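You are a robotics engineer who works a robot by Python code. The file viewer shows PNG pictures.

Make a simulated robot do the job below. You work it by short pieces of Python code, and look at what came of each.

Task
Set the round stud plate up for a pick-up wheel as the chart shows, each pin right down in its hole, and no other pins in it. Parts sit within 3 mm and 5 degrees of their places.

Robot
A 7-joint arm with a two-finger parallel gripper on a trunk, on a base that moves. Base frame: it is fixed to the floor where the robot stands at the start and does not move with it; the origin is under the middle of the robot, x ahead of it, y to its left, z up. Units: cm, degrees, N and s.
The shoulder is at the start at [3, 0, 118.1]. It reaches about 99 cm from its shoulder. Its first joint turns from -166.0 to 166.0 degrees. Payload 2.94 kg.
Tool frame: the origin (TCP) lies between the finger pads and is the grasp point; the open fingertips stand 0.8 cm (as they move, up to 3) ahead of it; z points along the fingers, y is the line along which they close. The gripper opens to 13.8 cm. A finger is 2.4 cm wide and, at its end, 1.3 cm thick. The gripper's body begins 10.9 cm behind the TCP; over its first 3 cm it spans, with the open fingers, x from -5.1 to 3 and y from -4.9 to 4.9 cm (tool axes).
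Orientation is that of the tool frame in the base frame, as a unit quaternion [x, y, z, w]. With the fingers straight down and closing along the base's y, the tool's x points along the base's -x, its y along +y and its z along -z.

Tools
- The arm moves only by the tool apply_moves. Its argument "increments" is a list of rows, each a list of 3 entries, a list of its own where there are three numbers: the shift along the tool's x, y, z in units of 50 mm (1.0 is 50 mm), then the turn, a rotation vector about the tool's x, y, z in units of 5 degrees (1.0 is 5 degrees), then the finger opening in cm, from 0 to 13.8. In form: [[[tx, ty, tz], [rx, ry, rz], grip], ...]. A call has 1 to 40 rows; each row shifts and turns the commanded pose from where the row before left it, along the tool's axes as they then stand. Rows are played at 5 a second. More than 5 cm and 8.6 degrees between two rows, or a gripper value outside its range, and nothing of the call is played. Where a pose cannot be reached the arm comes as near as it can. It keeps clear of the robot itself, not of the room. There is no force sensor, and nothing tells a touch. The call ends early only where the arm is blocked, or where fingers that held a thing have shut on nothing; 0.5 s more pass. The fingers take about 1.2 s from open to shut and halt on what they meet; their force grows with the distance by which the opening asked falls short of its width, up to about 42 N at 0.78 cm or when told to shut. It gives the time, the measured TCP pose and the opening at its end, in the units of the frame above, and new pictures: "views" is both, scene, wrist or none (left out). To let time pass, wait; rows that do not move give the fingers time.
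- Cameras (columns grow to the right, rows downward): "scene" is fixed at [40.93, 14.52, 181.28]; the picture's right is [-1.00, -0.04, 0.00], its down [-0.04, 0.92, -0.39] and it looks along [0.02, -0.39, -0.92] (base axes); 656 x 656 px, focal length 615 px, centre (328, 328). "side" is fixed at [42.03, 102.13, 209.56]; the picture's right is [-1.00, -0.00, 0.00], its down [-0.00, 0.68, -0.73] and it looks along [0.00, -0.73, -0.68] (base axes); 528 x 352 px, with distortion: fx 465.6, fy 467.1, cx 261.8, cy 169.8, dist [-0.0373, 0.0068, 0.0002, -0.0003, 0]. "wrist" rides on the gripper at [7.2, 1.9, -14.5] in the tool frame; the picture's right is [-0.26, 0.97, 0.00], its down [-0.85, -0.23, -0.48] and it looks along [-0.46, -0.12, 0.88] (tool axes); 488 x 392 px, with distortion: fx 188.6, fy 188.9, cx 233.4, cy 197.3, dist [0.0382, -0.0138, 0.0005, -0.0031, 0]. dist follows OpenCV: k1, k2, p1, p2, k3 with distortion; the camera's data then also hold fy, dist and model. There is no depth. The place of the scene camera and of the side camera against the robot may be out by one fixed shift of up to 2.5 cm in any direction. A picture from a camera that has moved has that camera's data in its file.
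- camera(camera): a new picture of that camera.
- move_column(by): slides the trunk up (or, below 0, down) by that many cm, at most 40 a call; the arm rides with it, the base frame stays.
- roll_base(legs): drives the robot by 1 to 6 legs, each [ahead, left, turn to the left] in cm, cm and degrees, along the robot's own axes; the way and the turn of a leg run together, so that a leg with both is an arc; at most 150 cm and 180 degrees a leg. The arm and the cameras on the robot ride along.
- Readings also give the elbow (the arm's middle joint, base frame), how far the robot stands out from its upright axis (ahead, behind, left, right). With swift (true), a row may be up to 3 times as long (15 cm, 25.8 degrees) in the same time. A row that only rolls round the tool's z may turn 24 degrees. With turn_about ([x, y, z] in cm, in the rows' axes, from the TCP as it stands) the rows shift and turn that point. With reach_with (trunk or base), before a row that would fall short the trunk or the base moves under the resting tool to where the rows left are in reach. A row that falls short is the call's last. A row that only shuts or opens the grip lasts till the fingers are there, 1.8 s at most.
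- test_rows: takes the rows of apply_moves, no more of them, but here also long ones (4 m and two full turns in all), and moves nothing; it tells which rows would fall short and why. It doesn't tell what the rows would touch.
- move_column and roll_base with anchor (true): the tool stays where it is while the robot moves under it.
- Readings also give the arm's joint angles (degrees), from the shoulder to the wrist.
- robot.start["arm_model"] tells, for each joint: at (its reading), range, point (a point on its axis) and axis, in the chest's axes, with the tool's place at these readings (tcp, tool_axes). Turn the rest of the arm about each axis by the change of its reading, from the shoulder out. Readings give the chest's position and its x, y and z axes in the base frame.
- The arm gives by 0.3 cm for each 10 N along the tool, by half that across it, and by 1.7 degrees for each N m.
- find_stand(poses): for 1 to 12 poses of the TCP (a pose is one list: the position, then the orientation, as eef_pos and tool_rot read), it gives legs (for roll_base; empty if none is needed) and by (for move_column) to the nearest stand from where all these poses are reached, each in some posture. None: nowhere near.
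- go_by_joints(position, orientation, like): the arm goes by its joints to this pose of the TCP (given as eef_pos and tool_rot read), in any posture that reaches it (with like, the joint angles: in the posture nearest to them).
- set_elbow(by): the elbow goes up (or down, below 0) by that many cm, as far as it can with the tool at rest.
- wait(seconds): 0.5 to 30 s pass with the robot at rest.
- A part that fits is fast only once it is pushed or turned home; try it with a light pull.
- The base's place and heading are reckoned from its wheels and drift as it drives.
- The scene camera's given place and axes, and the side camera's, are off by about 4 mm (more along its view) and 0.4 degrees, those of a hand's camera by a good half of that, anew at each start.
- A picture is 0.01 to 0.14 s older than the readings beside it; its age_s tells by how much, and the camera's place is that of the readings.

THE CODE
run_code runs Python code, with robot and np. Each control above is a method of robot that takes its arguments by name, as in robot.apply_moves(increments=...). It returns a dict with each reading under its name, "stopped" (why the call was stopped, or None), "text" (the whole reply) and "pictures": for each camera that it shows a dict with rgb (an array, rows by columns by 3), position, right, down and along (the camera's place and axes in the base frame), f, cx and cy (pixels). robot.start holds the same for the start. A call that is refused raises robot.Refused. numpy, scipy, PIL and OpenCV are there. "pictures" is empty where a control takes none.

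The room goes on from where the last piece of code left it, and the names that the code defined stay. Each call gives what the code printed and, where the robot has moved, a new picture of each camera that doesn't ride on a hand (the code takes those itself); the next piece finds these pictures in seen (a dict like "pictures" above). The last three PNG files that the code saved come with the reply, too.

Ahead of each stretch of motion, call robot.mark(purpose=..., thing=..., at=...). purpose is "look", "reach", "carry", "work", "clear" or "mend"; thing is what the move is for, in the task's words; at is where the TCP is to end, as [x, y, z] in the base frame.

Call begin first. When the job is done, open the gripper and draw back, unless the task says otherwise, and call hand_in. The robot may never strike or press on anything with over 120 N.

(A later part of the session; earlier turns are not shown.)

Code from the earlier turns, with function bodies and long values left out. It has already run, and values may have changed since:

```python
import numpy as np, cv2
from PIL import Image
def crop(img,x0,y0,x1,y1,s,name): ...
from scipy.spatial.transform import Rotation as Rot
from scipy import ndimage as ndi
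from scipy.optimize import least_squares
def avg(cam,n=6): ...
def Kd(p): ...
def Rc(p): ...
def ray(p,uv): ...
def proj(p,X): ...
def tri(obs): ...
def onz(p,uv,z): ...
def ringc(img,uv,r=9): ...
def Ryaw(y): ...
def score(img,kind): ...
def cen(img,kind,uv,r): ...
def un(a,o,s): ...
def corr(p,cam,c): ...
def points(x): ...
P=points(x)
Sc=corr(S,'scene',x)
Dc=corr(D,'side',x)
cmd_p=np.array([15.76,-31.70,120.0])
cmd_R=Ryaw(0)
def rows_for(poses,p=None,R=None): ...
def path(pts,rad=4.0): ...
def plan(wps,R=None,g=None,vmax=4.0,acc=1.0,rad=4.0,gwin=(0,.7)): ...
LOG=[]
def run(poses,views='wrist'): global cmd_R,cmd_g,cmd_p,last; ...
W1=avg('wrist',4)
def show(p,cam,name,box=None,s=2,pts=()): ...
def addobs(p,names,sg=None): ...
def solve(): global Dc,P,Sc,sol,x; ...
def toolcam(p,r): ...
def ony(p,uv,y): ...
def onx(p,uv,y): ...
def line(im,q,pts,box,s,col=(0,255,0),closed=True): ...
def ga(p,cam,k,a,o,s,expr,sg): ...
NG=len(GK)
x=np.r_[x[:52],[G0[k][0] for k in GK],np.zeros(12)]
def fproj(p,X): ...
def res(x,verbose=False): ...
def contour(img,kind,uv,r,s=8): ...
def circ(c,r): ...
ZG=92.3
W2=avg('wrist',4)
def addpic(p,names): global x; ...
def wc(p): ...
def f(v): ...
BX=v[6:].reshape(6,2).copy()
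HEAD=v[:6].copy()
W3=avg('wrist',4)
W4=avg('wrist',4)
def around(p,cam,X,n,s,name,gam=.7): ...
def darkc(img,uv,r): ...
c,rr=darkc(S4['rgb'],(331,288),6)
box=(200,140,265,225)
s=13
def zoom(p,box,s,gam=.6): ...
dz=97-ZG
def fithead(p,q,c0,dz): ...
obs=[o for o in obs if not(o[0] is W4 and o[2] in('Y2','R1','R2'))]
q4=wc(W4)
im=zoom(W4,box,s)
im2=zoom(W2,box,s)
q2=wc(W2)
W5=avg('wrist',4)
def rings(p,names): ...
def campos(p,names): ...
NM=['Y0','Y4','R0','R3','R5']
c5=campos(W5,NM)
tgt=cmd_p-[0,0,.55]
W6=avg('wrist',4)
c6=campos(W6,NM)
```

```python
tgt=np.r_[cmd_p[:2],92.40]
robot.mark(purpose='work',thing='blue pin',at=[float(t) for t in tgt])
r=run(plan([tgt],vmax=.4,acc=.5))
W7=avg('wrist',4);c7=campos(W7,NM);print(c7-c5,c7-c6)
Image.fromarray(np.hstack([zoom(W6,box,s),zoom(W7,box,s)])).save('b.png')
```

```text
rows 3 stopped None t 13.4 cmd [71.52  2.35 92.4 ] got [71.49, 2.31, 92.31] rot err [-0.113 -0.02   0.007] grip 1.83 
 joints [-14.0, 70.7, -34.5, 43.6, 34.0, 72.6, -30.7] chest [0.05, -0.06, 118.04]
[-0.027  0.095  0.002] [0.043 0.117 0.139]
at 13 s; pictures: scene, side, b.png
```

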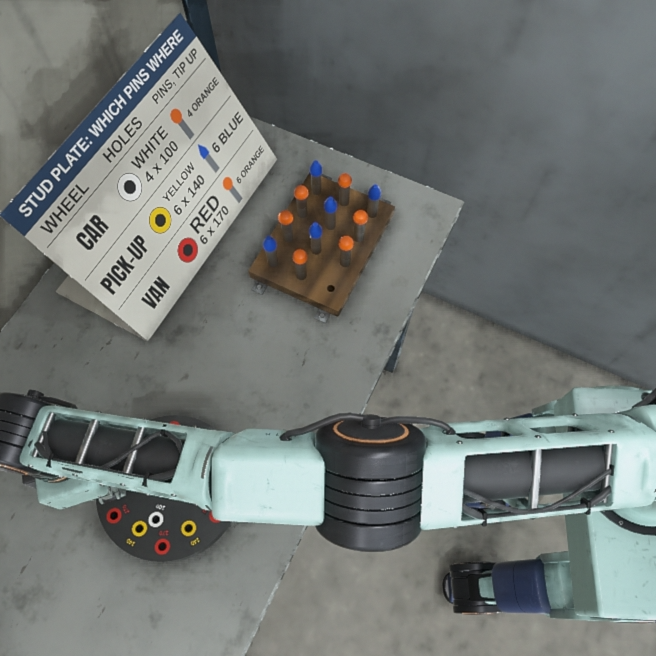

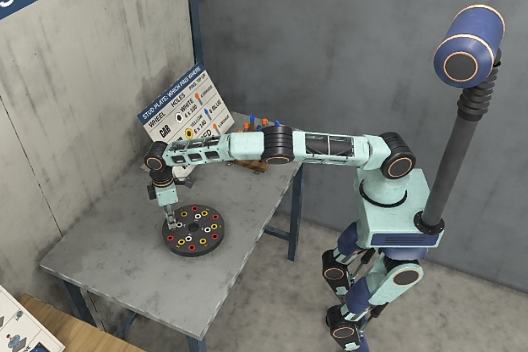

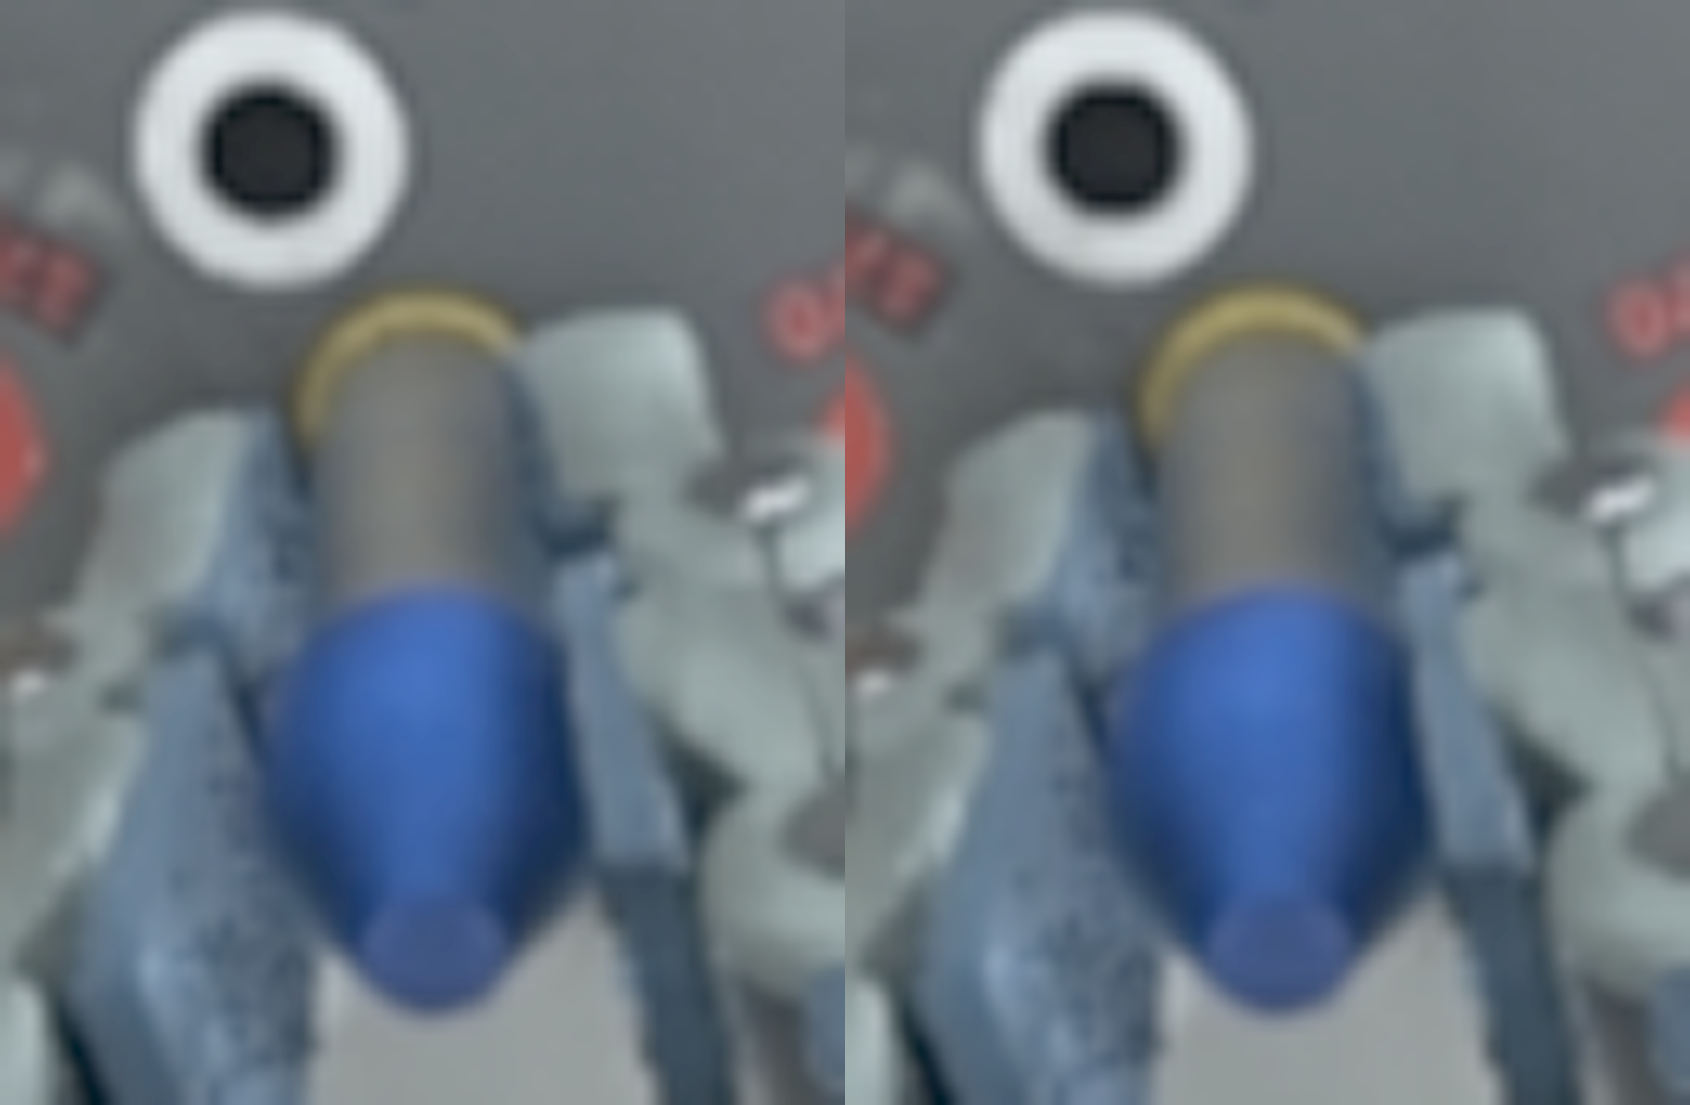

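```python
def relmove(pa,pb,full=False):
    q=corr(pa,'wrist',x)
    g=lambda p:cv2.GaussianBlur(p['rgb'].astype(np.float32),(0,0),1.0)
    A,Bm=g(pa),g(pb)
    vv,uu=np.mgrid[8:158,20:470];uv=np.c_[uu.ravel(),vv.ravel()].astype(float)
    r_=ray(q,uv);X=q['position']+r_*((x[23]-q['position'][2])/r_[:,2])[:,None]
    cs=np.array([P[k][:2] for k in P if k[0] in 'YR'])
    m=np.linalg.norm(X[:,None,:2]-cs[None],axis=2).min(1)<1.4
    X=X[m];a=A[vv.ravel()[m],uu.ravel()[m]]
    def f(v):
        t=dict(q);t['position']=q['position']+v[:3]
        if full:
            R=Rot.from_rotvec(np.radians(v[5:8]))
            for k in('right','down','along'):t[k]=R.apply(q[k])
        u=fproj(t,X);b=np.stack([ndi.map_coordinates(Bm[...,k].astype(float),[u[:,1],u[:,0]],order=1) for k in range(3)],1)
        return (b*(1+v[3])+v[4]-a).ravel()
    s_=least_squares(f,np.zeros(8 if full else 5));return s_.x,s_.fun.std()
for a,b in[(W5,W6),(W5,W7),(W6,W7)]: print(relmove(a,b),relmove(a,b,True))
```

```text
(array([-0.004,  0.005, -0.124,  0.009, -1.4  ]), np.float64(2.601534502779749)) (array([-0.054,  0.012, -0.122,  0.009, -1.4  , -0.021, -0.147,  0.005]), np.float64(2.565211549555081))
(array([-0.017,  0.019,  0.01 ,  0.003, -1.527]), np.float64(2.037548747685781)) (array([-0.026,  0.03 ,  0.011,  0.002, -1.522, -0.029, -0.024, -0.01 ]), np.float64(2.020540438526268))
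(array([-0.014,  0.014,  0.133,  0.005, -1.224]), np.float64(2.602007807656685)) (array([ 0.035,  0.021,  0.132,  0.004, -1.189, -0.02 ,  0.142, -0.011]), np.float64(2.5601144412780377))
at 13 s; pictures: none, as the robot has not moved
```

```python
def rect(p,q,c,z,half=2.0,res_=.005):
    g=np.arange(-half,half,res_);a,b=np.meshgrid(g,g)
    X=np.c_[c[0]+b.ravel(),c[1]+a.ravel(),np.full(a.size,z)];u=fproj(q,X).astype(np.float32)
    return cv2.remap(p['rgb'],u[:,0].reshape(a.shape),u[:,1].reshape(a.shape),cv2.INTER_CUBIC)
ims=[]
for p,c_ in[(W6,c6),(W7,c7)]:
    q=corr(p,'wrist',x);q['position']=c_
    im=rect(p,q,P['Y5'],x[23]);im=(255*(im/255.)**.6).astype(np.uint8)
    for r_ in(.8,1.1):
        for a in range(0,360,10): cv2.circle(im,(int(400+200*r_*np.cos(np.radians(a))),int(400+200*r_*np.sin(np.radians(a)))),1,(0,255,0),-1)
    ims.append(im)
    rr=np.arange(.5,1.5,.05)
    for ang in(180,210,240):
        X=np.c_[P['Y5'][0]+rr*np.cos(np.radians(ang)),P['Y5'][1]+rr*np.sin(np.radians(ang)),np.full(len(rr),x[23])];u=fproj(q,X)
        lum=p['rgb'].astype(float)@[.3,.59,.11]
        print(ang,ndi.map_coordinates(lum,[u[:,1],u[:,0]],order=3).round().astype(int))
print(rr)
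Image.fromarray(np.hstack(ims)).save('a.png')
D7=avg('side',6);around(D7,'side',cmd_p-[0,0,3],22,20,'c.png');
print('rack corners',tri([(wc(W1),un((305,141),[0,0],3)),(wc(W2),un((56,54),[0,0],3)),(Sc,un((960,370),[235,145],6))]))
print(tri([(wc(W1),un((783,55),[150,135],7)),(wc(W2),un((782,200),[185,140],9)),(Sc,un((626,995),[235,145],6)),(Dc,un((688,442),[150,95],6))]))
```

```text
180 [67 66 65 64 65 70 81 93 99 96 84 68 56 51 51 52 53 55 56 57]
210 [ 71  70  69  66  64  66  73  85  94  92  79  63  51  46  45  46  47  54  72 102]
240 [70 69 68 67 65 65 68 72 74 72 65 55 47 45 45 46 46 47 48 49]
180 [ 66  65  64  64  67  75  86  96 101  97  85  70  59  53  52  53  55  56  56  57]
210 [ 70  70  69  68  70  77  88  99 104  99  85  69  56  49  47  48  49  55  75 108]
240 [70 69 68 67 67 70 75 80 81 78 68 58 50 47 47 49 50 50 50 50]
[0.5  0.55 0.6  0.65 0.7  0.75 0.8  0.85 0.9  0.95 1.   1.05 1.1  1.15 1.2  1.25 1.3  1.35 1.4  1.45]
c.png (np.int64(149), np.int64(201), np.int64(193), np.int64(245)) 20
rack corners (array([ 31.433, -48.215,  87.285]), [array([-0.28, -0.35]), array([-0.27, -0.24]), array([-0.24,  0.18])])
(array([ 40.552, -27.25 ,  87.398]), [array([ 0.31, -0.5 ]), array([-0.32, -0.38]), array([-0.02,  0.33]), array([-0.27, -0.19])])
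at 13 s; pictures: a.png, c.png
```

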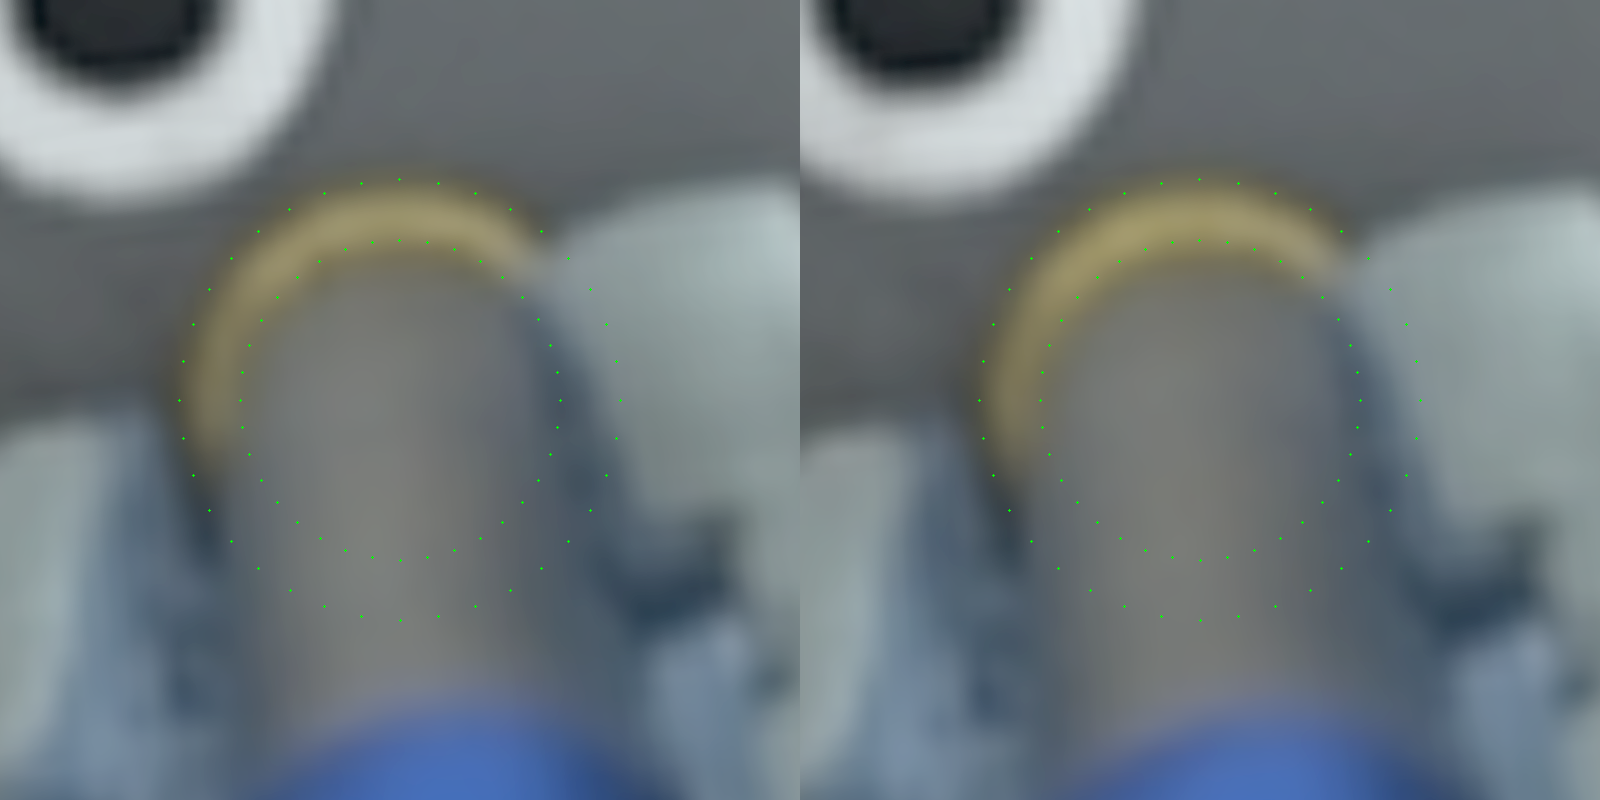

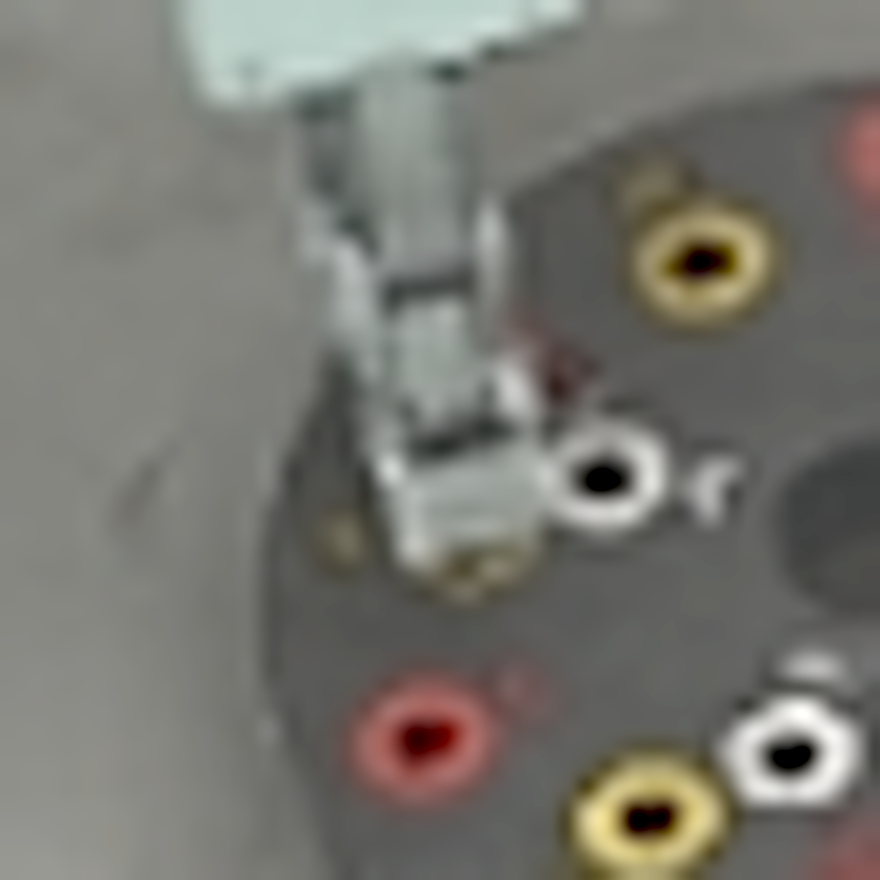

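```python
tgt=np.r_[cmd_p[:2],91.3]
robot.mark(purpose='work',thing='blue pin',at=[float(t) for t in tgt])
r=run(plan([tgt],vmax=.4,acc=.5))
W8=avg('wrist',4);print(relmove(W6,W8,True))
Image.fromarray(np.hstack([zoom(W6,box,s),zoom(W8,box,s)])).save('b.png')
```

```text
rows 4 stopped None t 14.3 cmd [71.52  2.35 91.3 ] got [71.5, 2.33, 92.26] rot err [ 0.061 -0.338  0.007] grip 1.83 
 joints [-13.8, 71.0, -34.3, 43.3, 34.0, 72.5, -30.7] chest [-0.11, -0.1, 118.06]
(array([-0.009, -0.026, -0.012, -0.024, -0.173,  0.071, -0.02 ,  0.027]), np.float64(1.2192045860198935))
at 14 s; pictures: scene, side, b.png
```

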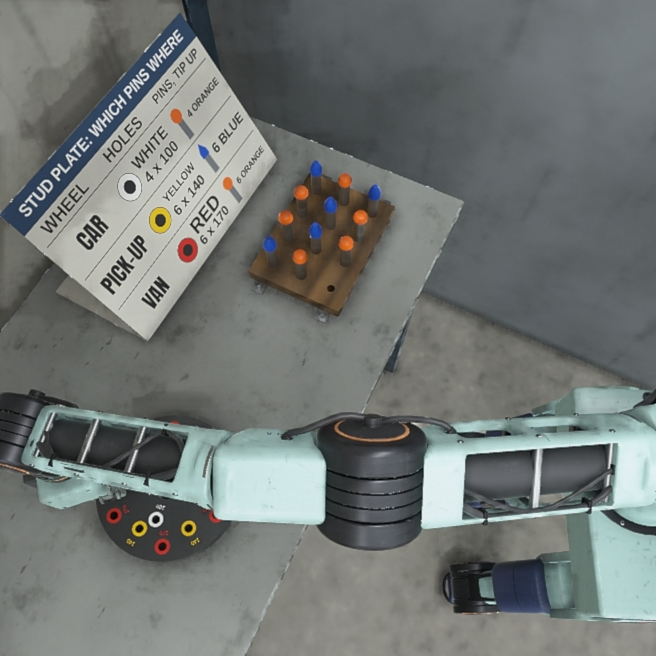

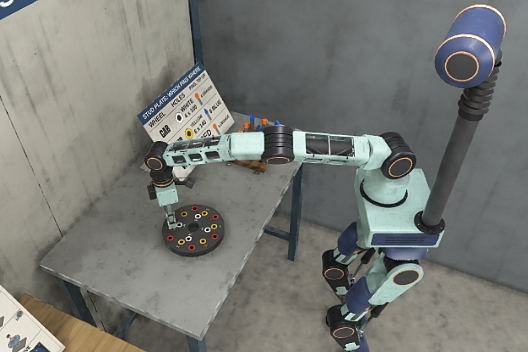

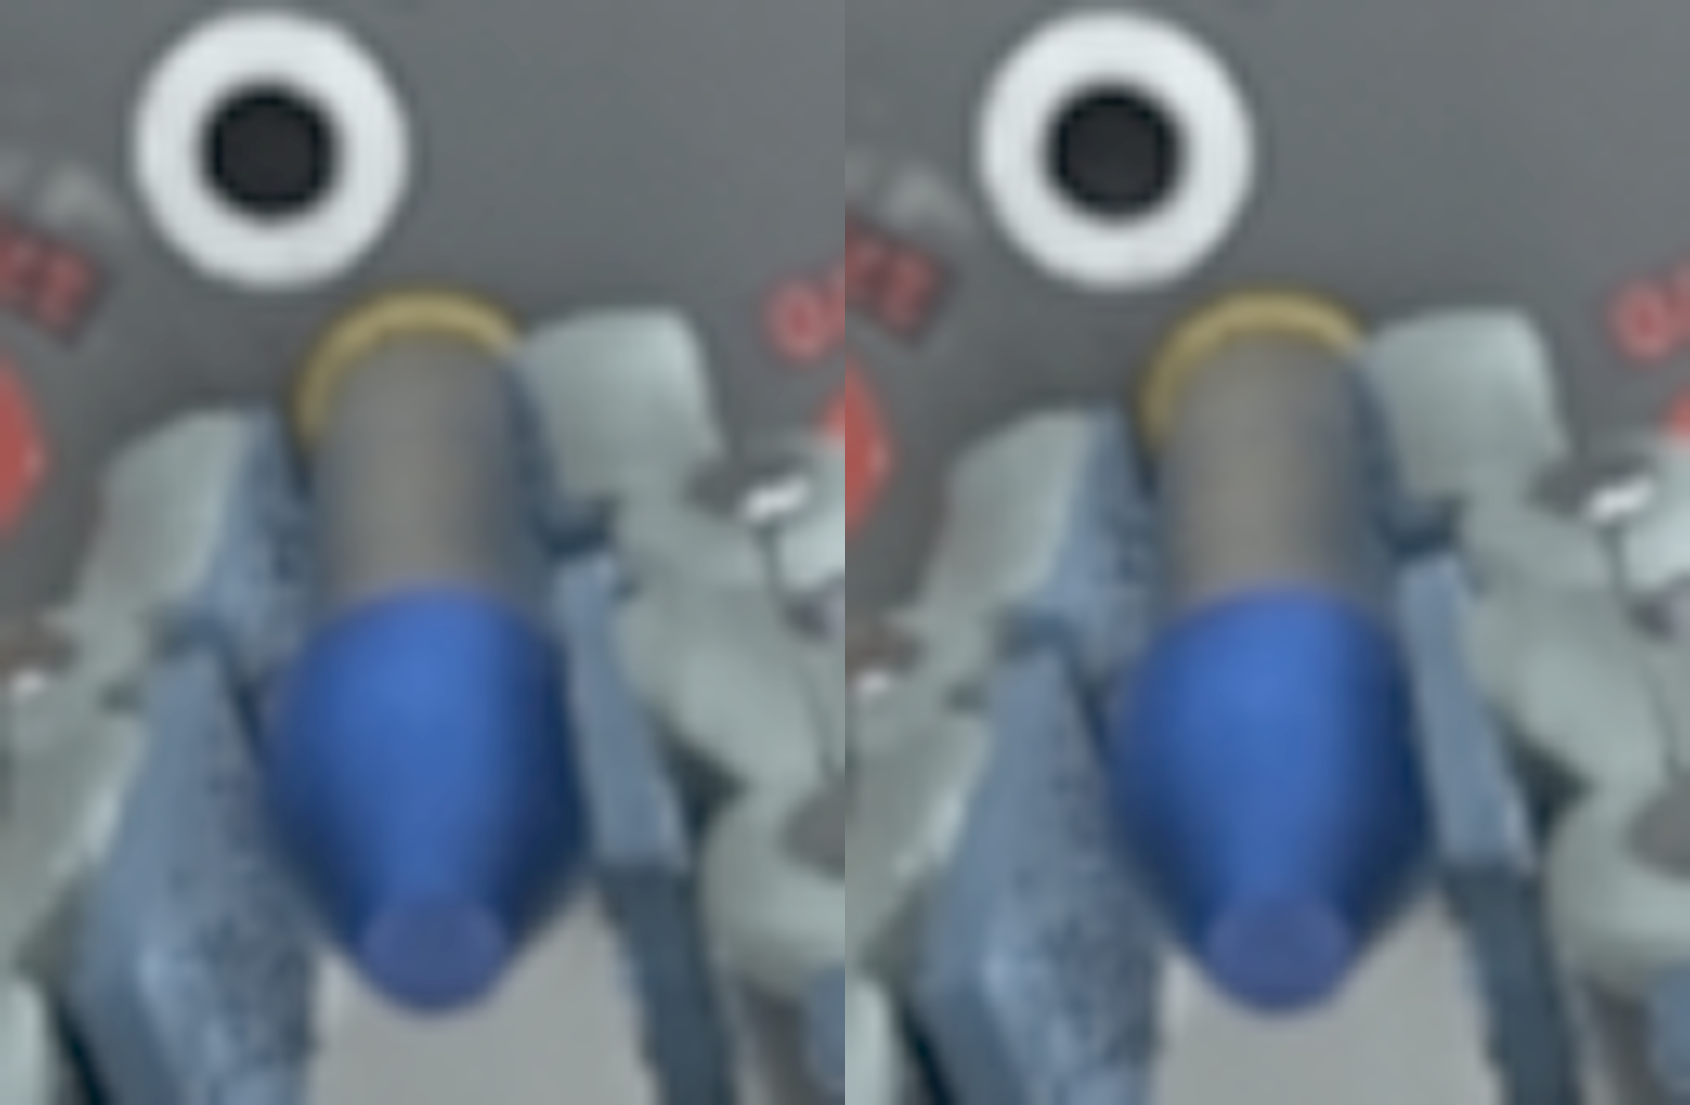

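```python
IJ=dict(B0=(2,0),O0=(1,0),B1=(0,0),O1=(2,1),B2=(1,1),O2=(0,1),O3=(2,2),B3=(1,2),O4=(0,2),B4=(2,3),O5=(1,3),B5=(0,3))
def grid(v,n):
    i,j=IJ[n];a=np.radians(v[2]);return v[:2]+v[3]*(i*np.array([np.cos(a),np.sin(a)])+j*np.array([-np.sin(a),np.cos(a)]))
gs=least_squares(lambda v:np.concatenate([grid(v,n)-P[n][:2] for n in IJ]),[35.4,-46.4,-24,5.5]);print(gs.x,gs.fun.std())
RH={n:grid(gs.x,n) for n in IJ};print({n:RH[n] for n in RH if n[0]=='B'})
off=np.array([42.07,-31.32])-RH['B5'];print('off',off);assert np.abs(off).max()<.15
F=lambda v:[float(t) for t in v]
def release():
    robot.mark(purpose='clear',thing='blue pin',at=F([*cmd_p[:2],92.2]))
    p=np.r_[cmd_p[:2],92.1]
    run([(p,cmd_R,3.8),(p+[0,0,.1],cmd_R,3.8)],views='none')
def reach(n):
    tgt=np.r_[RH[n]+off,ZG]
    robot.mark(purpose='reach',thing='blue pin',at=F(tgt))
    ps=plan([np.r_[cmd_p[:2],105],np.r_[tgt[:2],106],tgt],g=3.8,vmax=4.5,acc=.6,rad=[(5.5,7),(8,5)])
    r=run(ps);return avg('wrist',3)
release();print(last['grip_width']);assert last['grip_width']>3.3
Wg=reach('B4')
show(Wg,'wrist','a.png',(100,90,370,300),4,pts=list(P.values()))
Sx=avg('scene',3);Dx=avg('side',4)
around(Sx,'scene',P['Y5']+[0,0,3],45,10,'b.png');around(Dx,'side',P['Y5']+[0,0,3],30,15,'c.png');
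```

```text
[ 35.429 -46.44  -23.673   5.51 ] 0.02859771166711197
{'B0': array([ 45.522, -50.865]), 'B1': array([ 35.429, -46.44 ]), 'B2': array([ 42.688, -43.606]), 'B3': array([ 44.9  , -38.559]), 'B4': array([ 52.16 , -35.725]), 'B5': array([ 42.066, -31.3  ])}
off [ 0.004 -0.02 ]
rows 2 stopped None t 15.1 cmd [71.52  2.35 92.2 ] got [71.5, 2.42, 92.17] rot err [0.072 0.246 0.12 ] grip 3.75 
 joints [-13.5, 71.1, -34.1, 42.6, 33.7, 73.2, -30.4] chest [-0.02, -0.04, 118.0]
3.75
rows 22 stopped None t 20.0 cmd [ 52.163 -35.745  92.3  ] got [52.07, -35.76, 92.37] rot err [0.    0.    0.007] grip 3.75 
 joints [14.8, 58.1, -37.4, 74.3, 36.8, 59.6, -78.1] chest [-0.05, -0.02, 118.23]
b.png (np.int64(68), np.int64(436), np.int64(158), np.int64(526)) 10
c.png (np.int64(140), np.int64(191), np.int64(200), np.int64(251)) 15
at 20 s; pictures: scene, side, a.png, b.png, c.png
```

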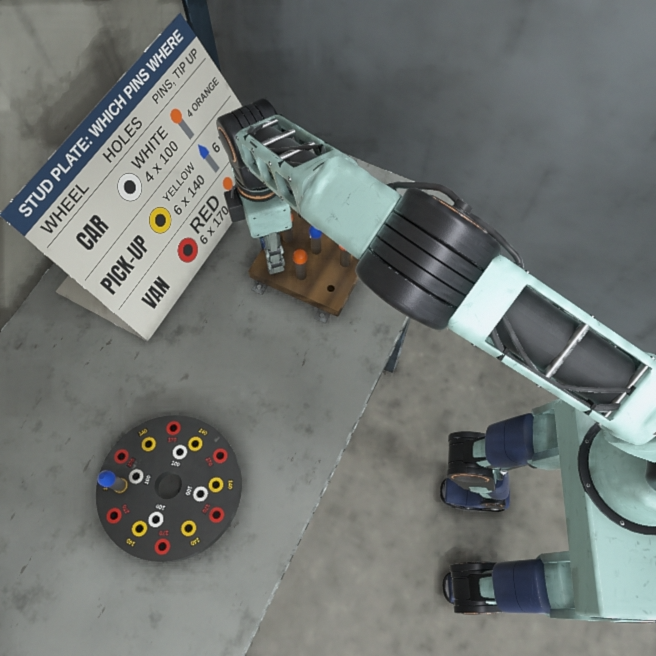

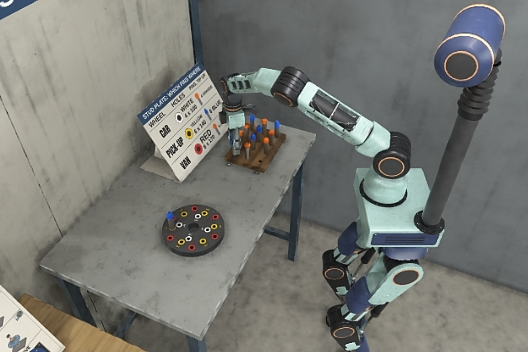

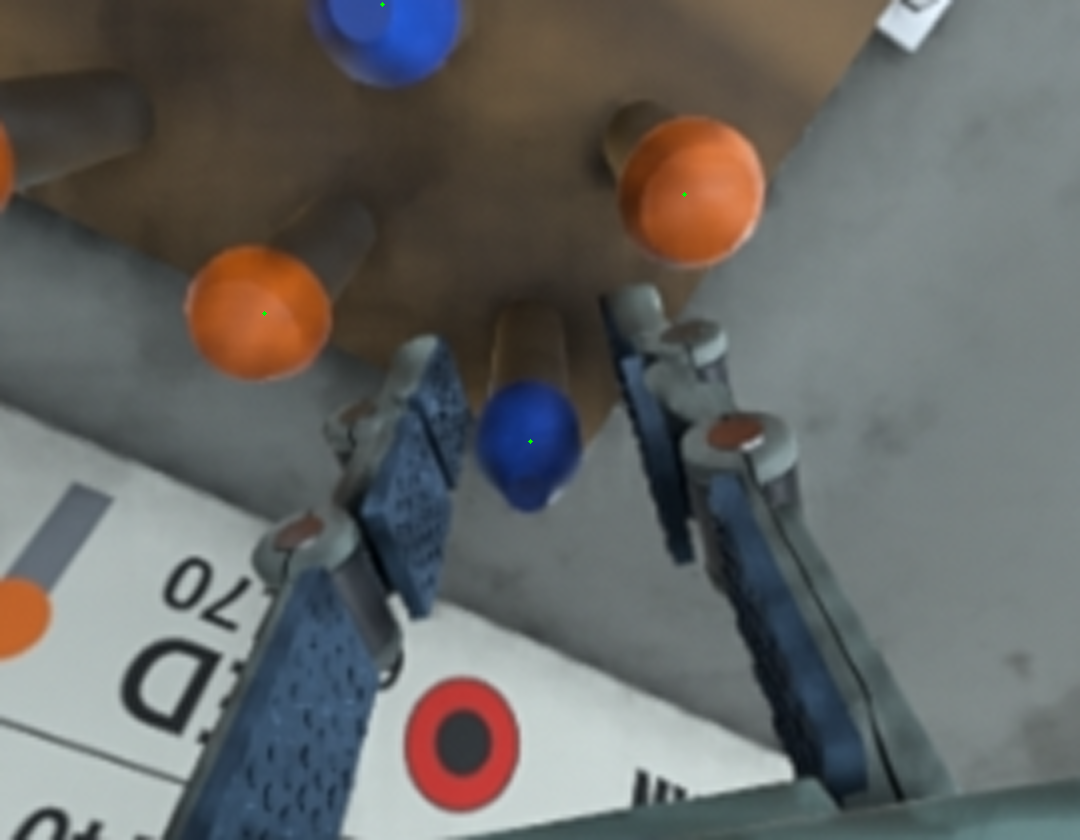

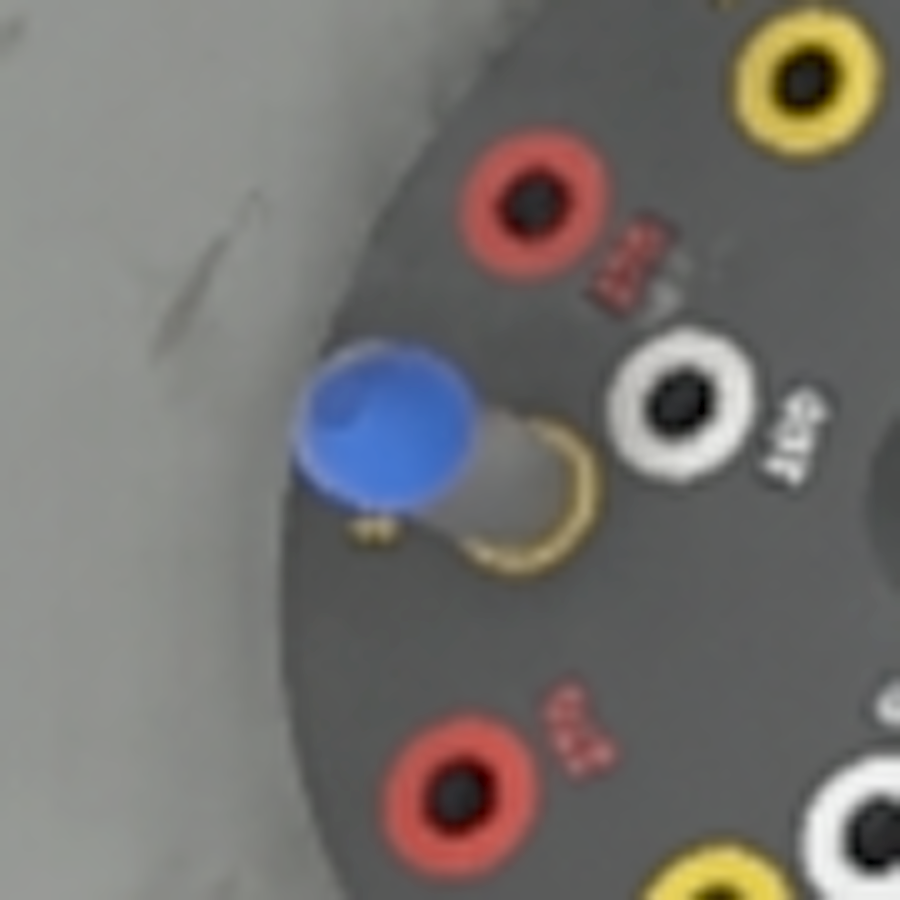

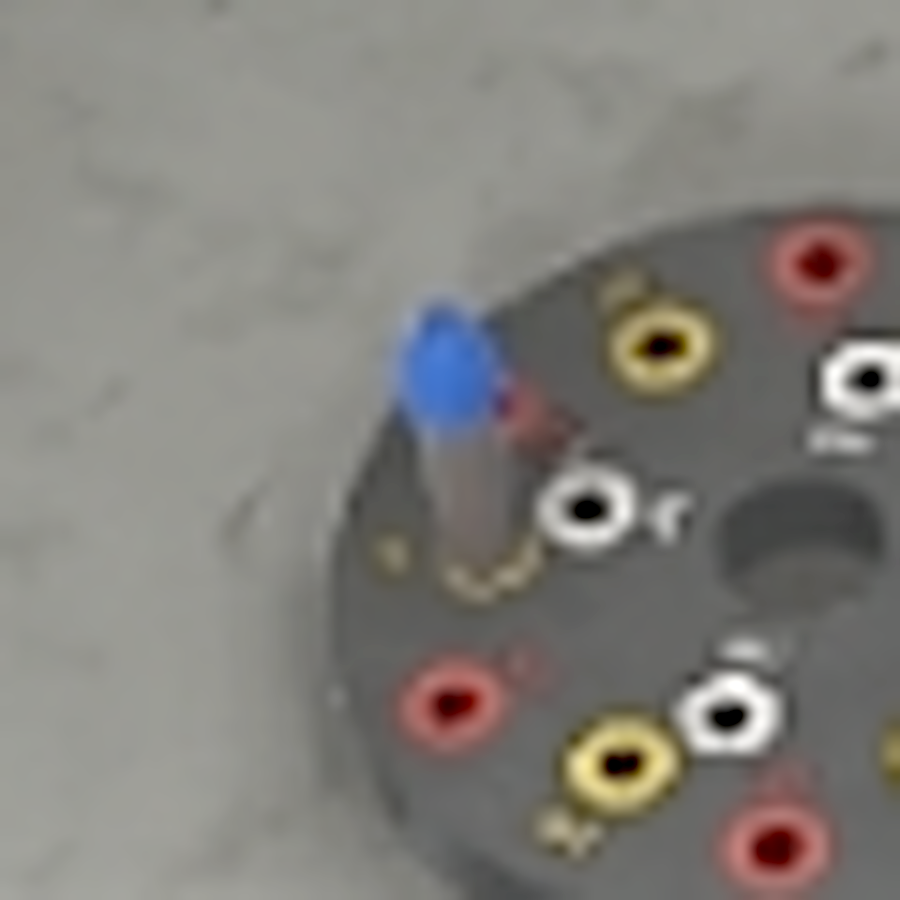

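```python
ZH=96.3
def carry(h,zt=104.5):
    robot.mark(purpose='reach',thing='blue pin',at=F(cmd_p))
    r=run([(cmd_p,cmd_R,0.0)],views='none');assert 1.6<r['grip_width']<2.1
    tgt=np.r_[P[h][:2]+[-.01,-.02],ZH]
    robot.mark(purpose='carry',thing='blue pin',at=F(tgt))
    r=run(plan([np.r_[cmd_p[:2],zt],np.r_[tgt[:2],105],tgt],vmax=4.2,acc=.65,rad=[(4,5),(7,4)]))
    return avg('wrist',4)
box=(200,140,265,225);s=13
def hover(p,h,names):
    q=corr(p,'wrist',x);c0=q['position'].copy();q['position']=campos(p,names);print('cam fix',q['position']-c0,'cam in tool',cmd_R.inv().apply(q['position']-cmd_p))
    o=rings(p,names);print({n:o[n]-fproj(q,P[n]) for n in names})
    im=zoom(p,box,s);dz=cmd_p[2]-ZG
    for z,r_ in [(P[h][2],.55),(P[h][2],1.1),(87.4+dz,.8),(87.4+dz-1.8,.5),(HEAD[2]+dz+.15,.45)]: line(im,q,circ([*P[h][:2],z],r_),box,s)
    Image.fromarray(np.hstack([zoom(p,box,s),im])).save('b.png');show(p,'wrist','a.png',s=2,pts=list(P.values()))
Wh=carry('Y4');hover(Wh,'Y4',['Y3','R3','Y0','R0'])
```

```text
rows 1 stopped None t 20.7 cmd [ 52.163 -35.745  92.3  ] got [52.08, -35.77, 92.36] rot err [0.    0.    0.007] grip 1.84 
 joints [14.8, 58.1, -37.4, 74.2, 36.8, 59.6, -78.1] chest [-0.06, -0.02, 118.23]
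rows 22 stopped None t 25.6 cmd [67.757  8.144 96.3  ] got [67.76, 8.14, 96.1] rot err [0.    0.    0.007] grip 1.84 
 joints [-24.0, 61.8, -37.5, 57.7, 34.8, 70.2, -29.7] chest [-0.02, -0.05, 118.11]
cam fix [ 0.146 -0.05   0.011] cam in tool [  6.889   1.899 -14.344]
{'Y3': array([-0.084, -0.003]), 'R3': array([0.122, 0.068]), 'Y0': array([-0.159, -0.081]), 'R0': array([0.118, 0.012])}
at 26 s; pictures: scene, side, b.png, a.png
```

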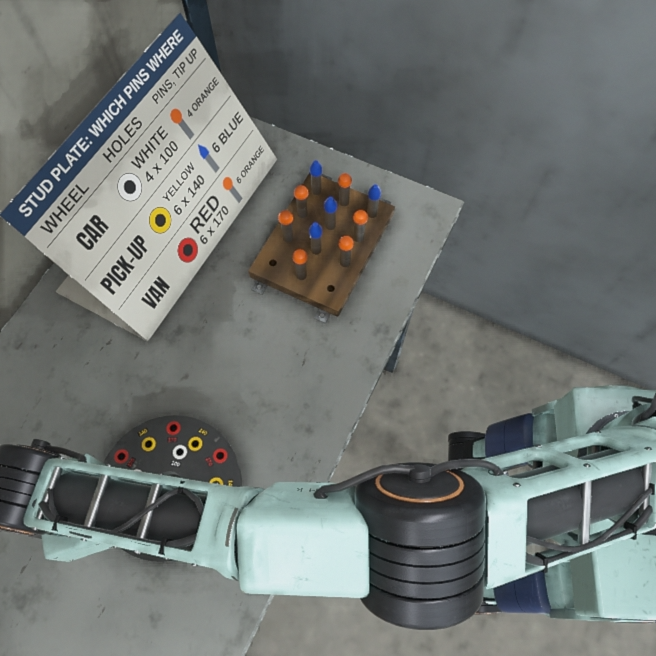

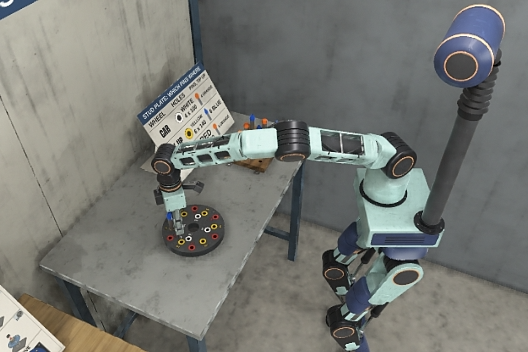

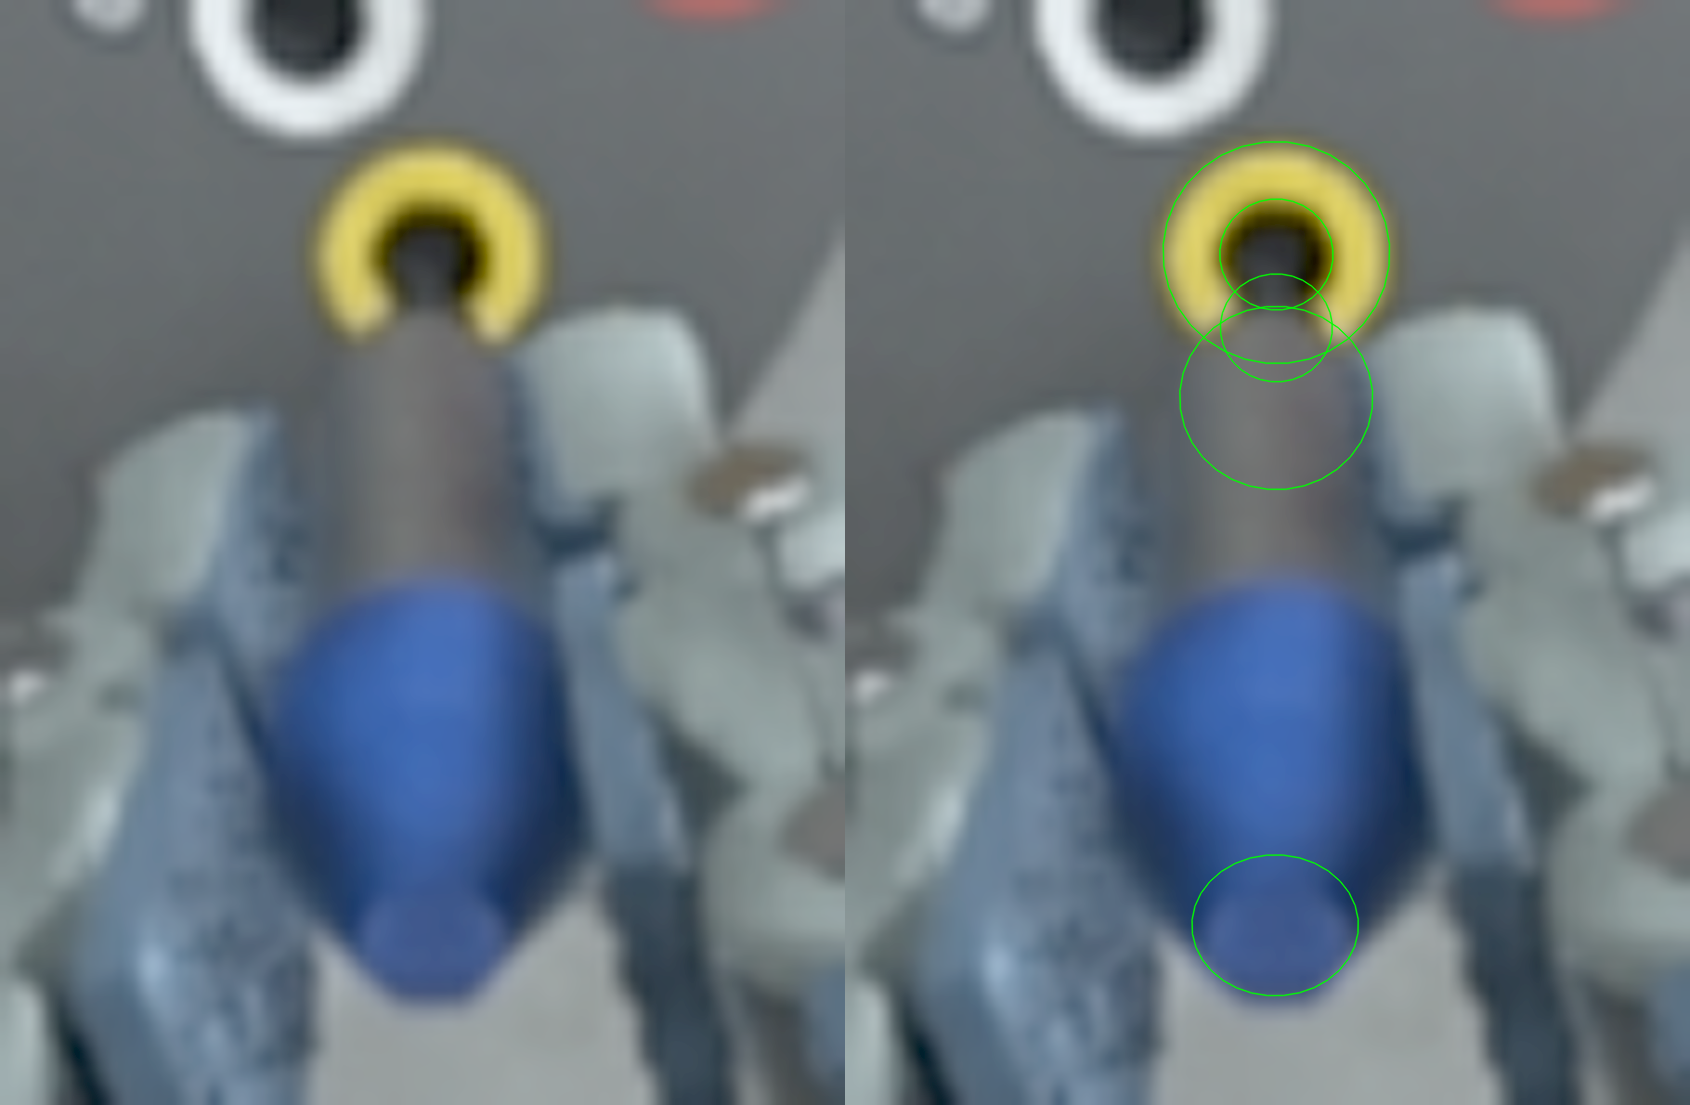

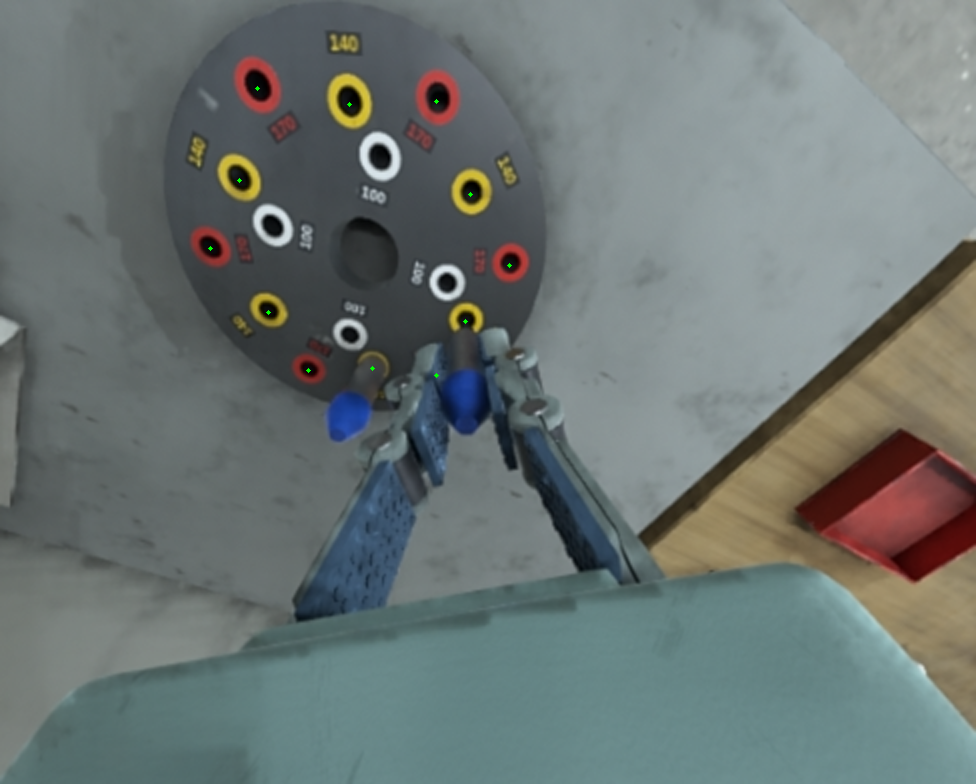

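```python
def insert(d=(0,0)):
    tgt=np.r_[cmd_p[:2]+d,91.8]
    robot.mark(purpose='carry',thing='blue pin',at=F(tgt))
    ps=plan([tgt],vmax=.7,acc=.5);ps=[(np.r_[tgt[:2],p[2]],R,g) for p,R,g in ps]
    r=run(ps);p=avg('wrist',4)
    Image.fromarray(np.hstack([zoom(W6,box,s),zoom(p,box,s)])).save('c.png');return p
Wi=insert()
```

```text
rows 8 stopped None t 27.3 cmd [67.757  8.144 91.8  ] got [67.62, 8.17, 92.44] rot err [ 0.133 -0.092  0.007] grip 1.84 
 joints [-23.5, 64.7, -35.7, 58.6, 35.4, 66.2, -30.1] chest [-0.14, -0.06, 118.1]
at 27 s; pictures: scene, side, c.png
```

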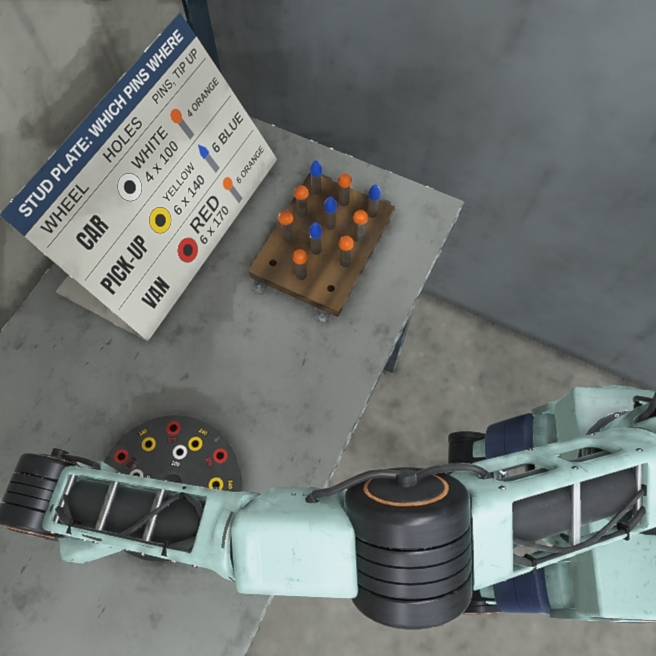

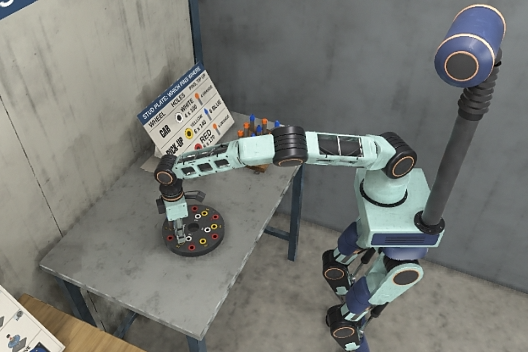

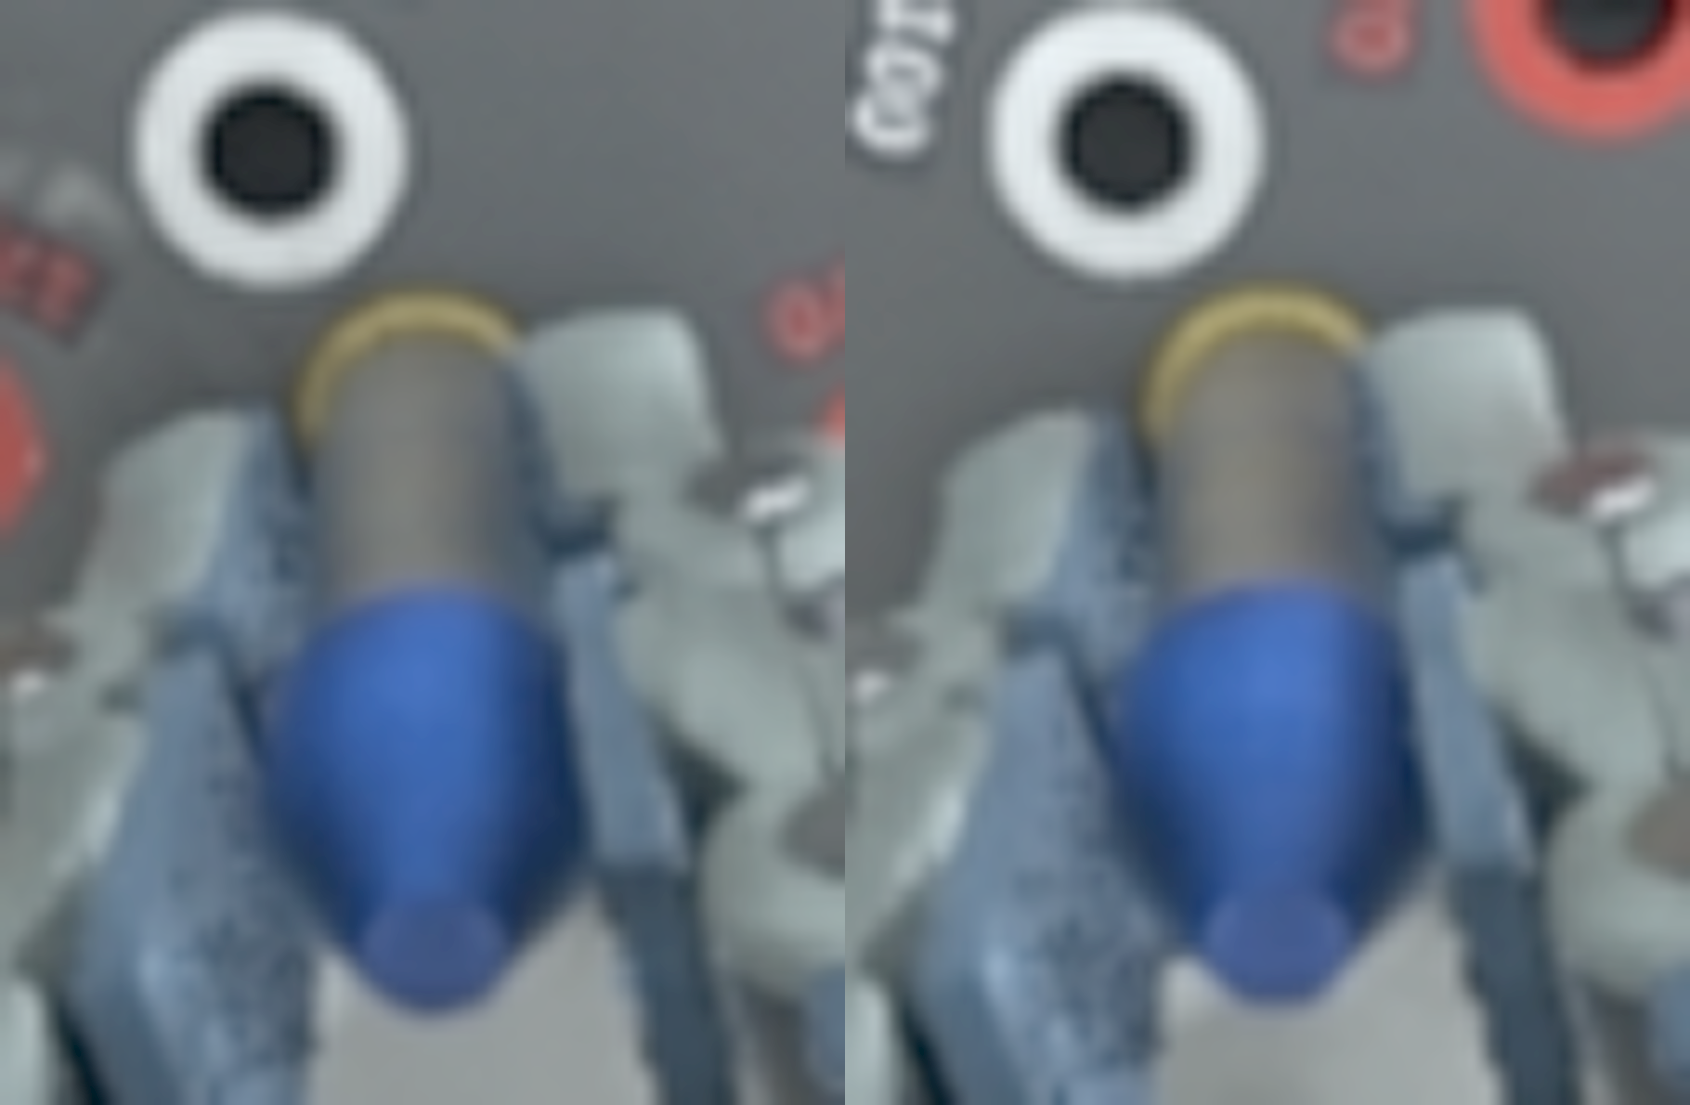

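```python
def release():
    p=np.r_[cmd_p[:2],92.25]
    robot.mark(purpose='clear',thing='blue pin',at=F(p+[0,0,.1]))
    run([(p,cmd_R,3.8),(p+[0,0,.1],cmd_R,3.8)],views='none');assert last['grip_width']>2.6
release()
Wg=reach('B3')
show(Wg,'wrist','a.png',(100,90,370,300),4,pts=list(P.values()))
```

```text
rows 2 stopped None t 28.0 cmd [67.757  8.144 92.35 ] got [67.63, 8.14, 92.42] rot err [0.225 0.041 0.12 ] grip 3.77 
 joints [-23.5, 64.5, -35.7, 58.9, 35.3, 66.2, -30.2] chest [-0.18, -0.05, 118.09]
rows 24 stopped None t 33.0 cmd [ 44.904 -38.579  92.3  ] got [44.89, -38.46, 92.27] rot err [0.225 0.041 0.12 ] grip 3.77 
 joints [18.8, 53.1, -37.3, 84.9, 36.6, 54.7, -87.2] chest [-0.15, -0.05, 118.11]
at 33 s; pictures: scene, side, a.png
```

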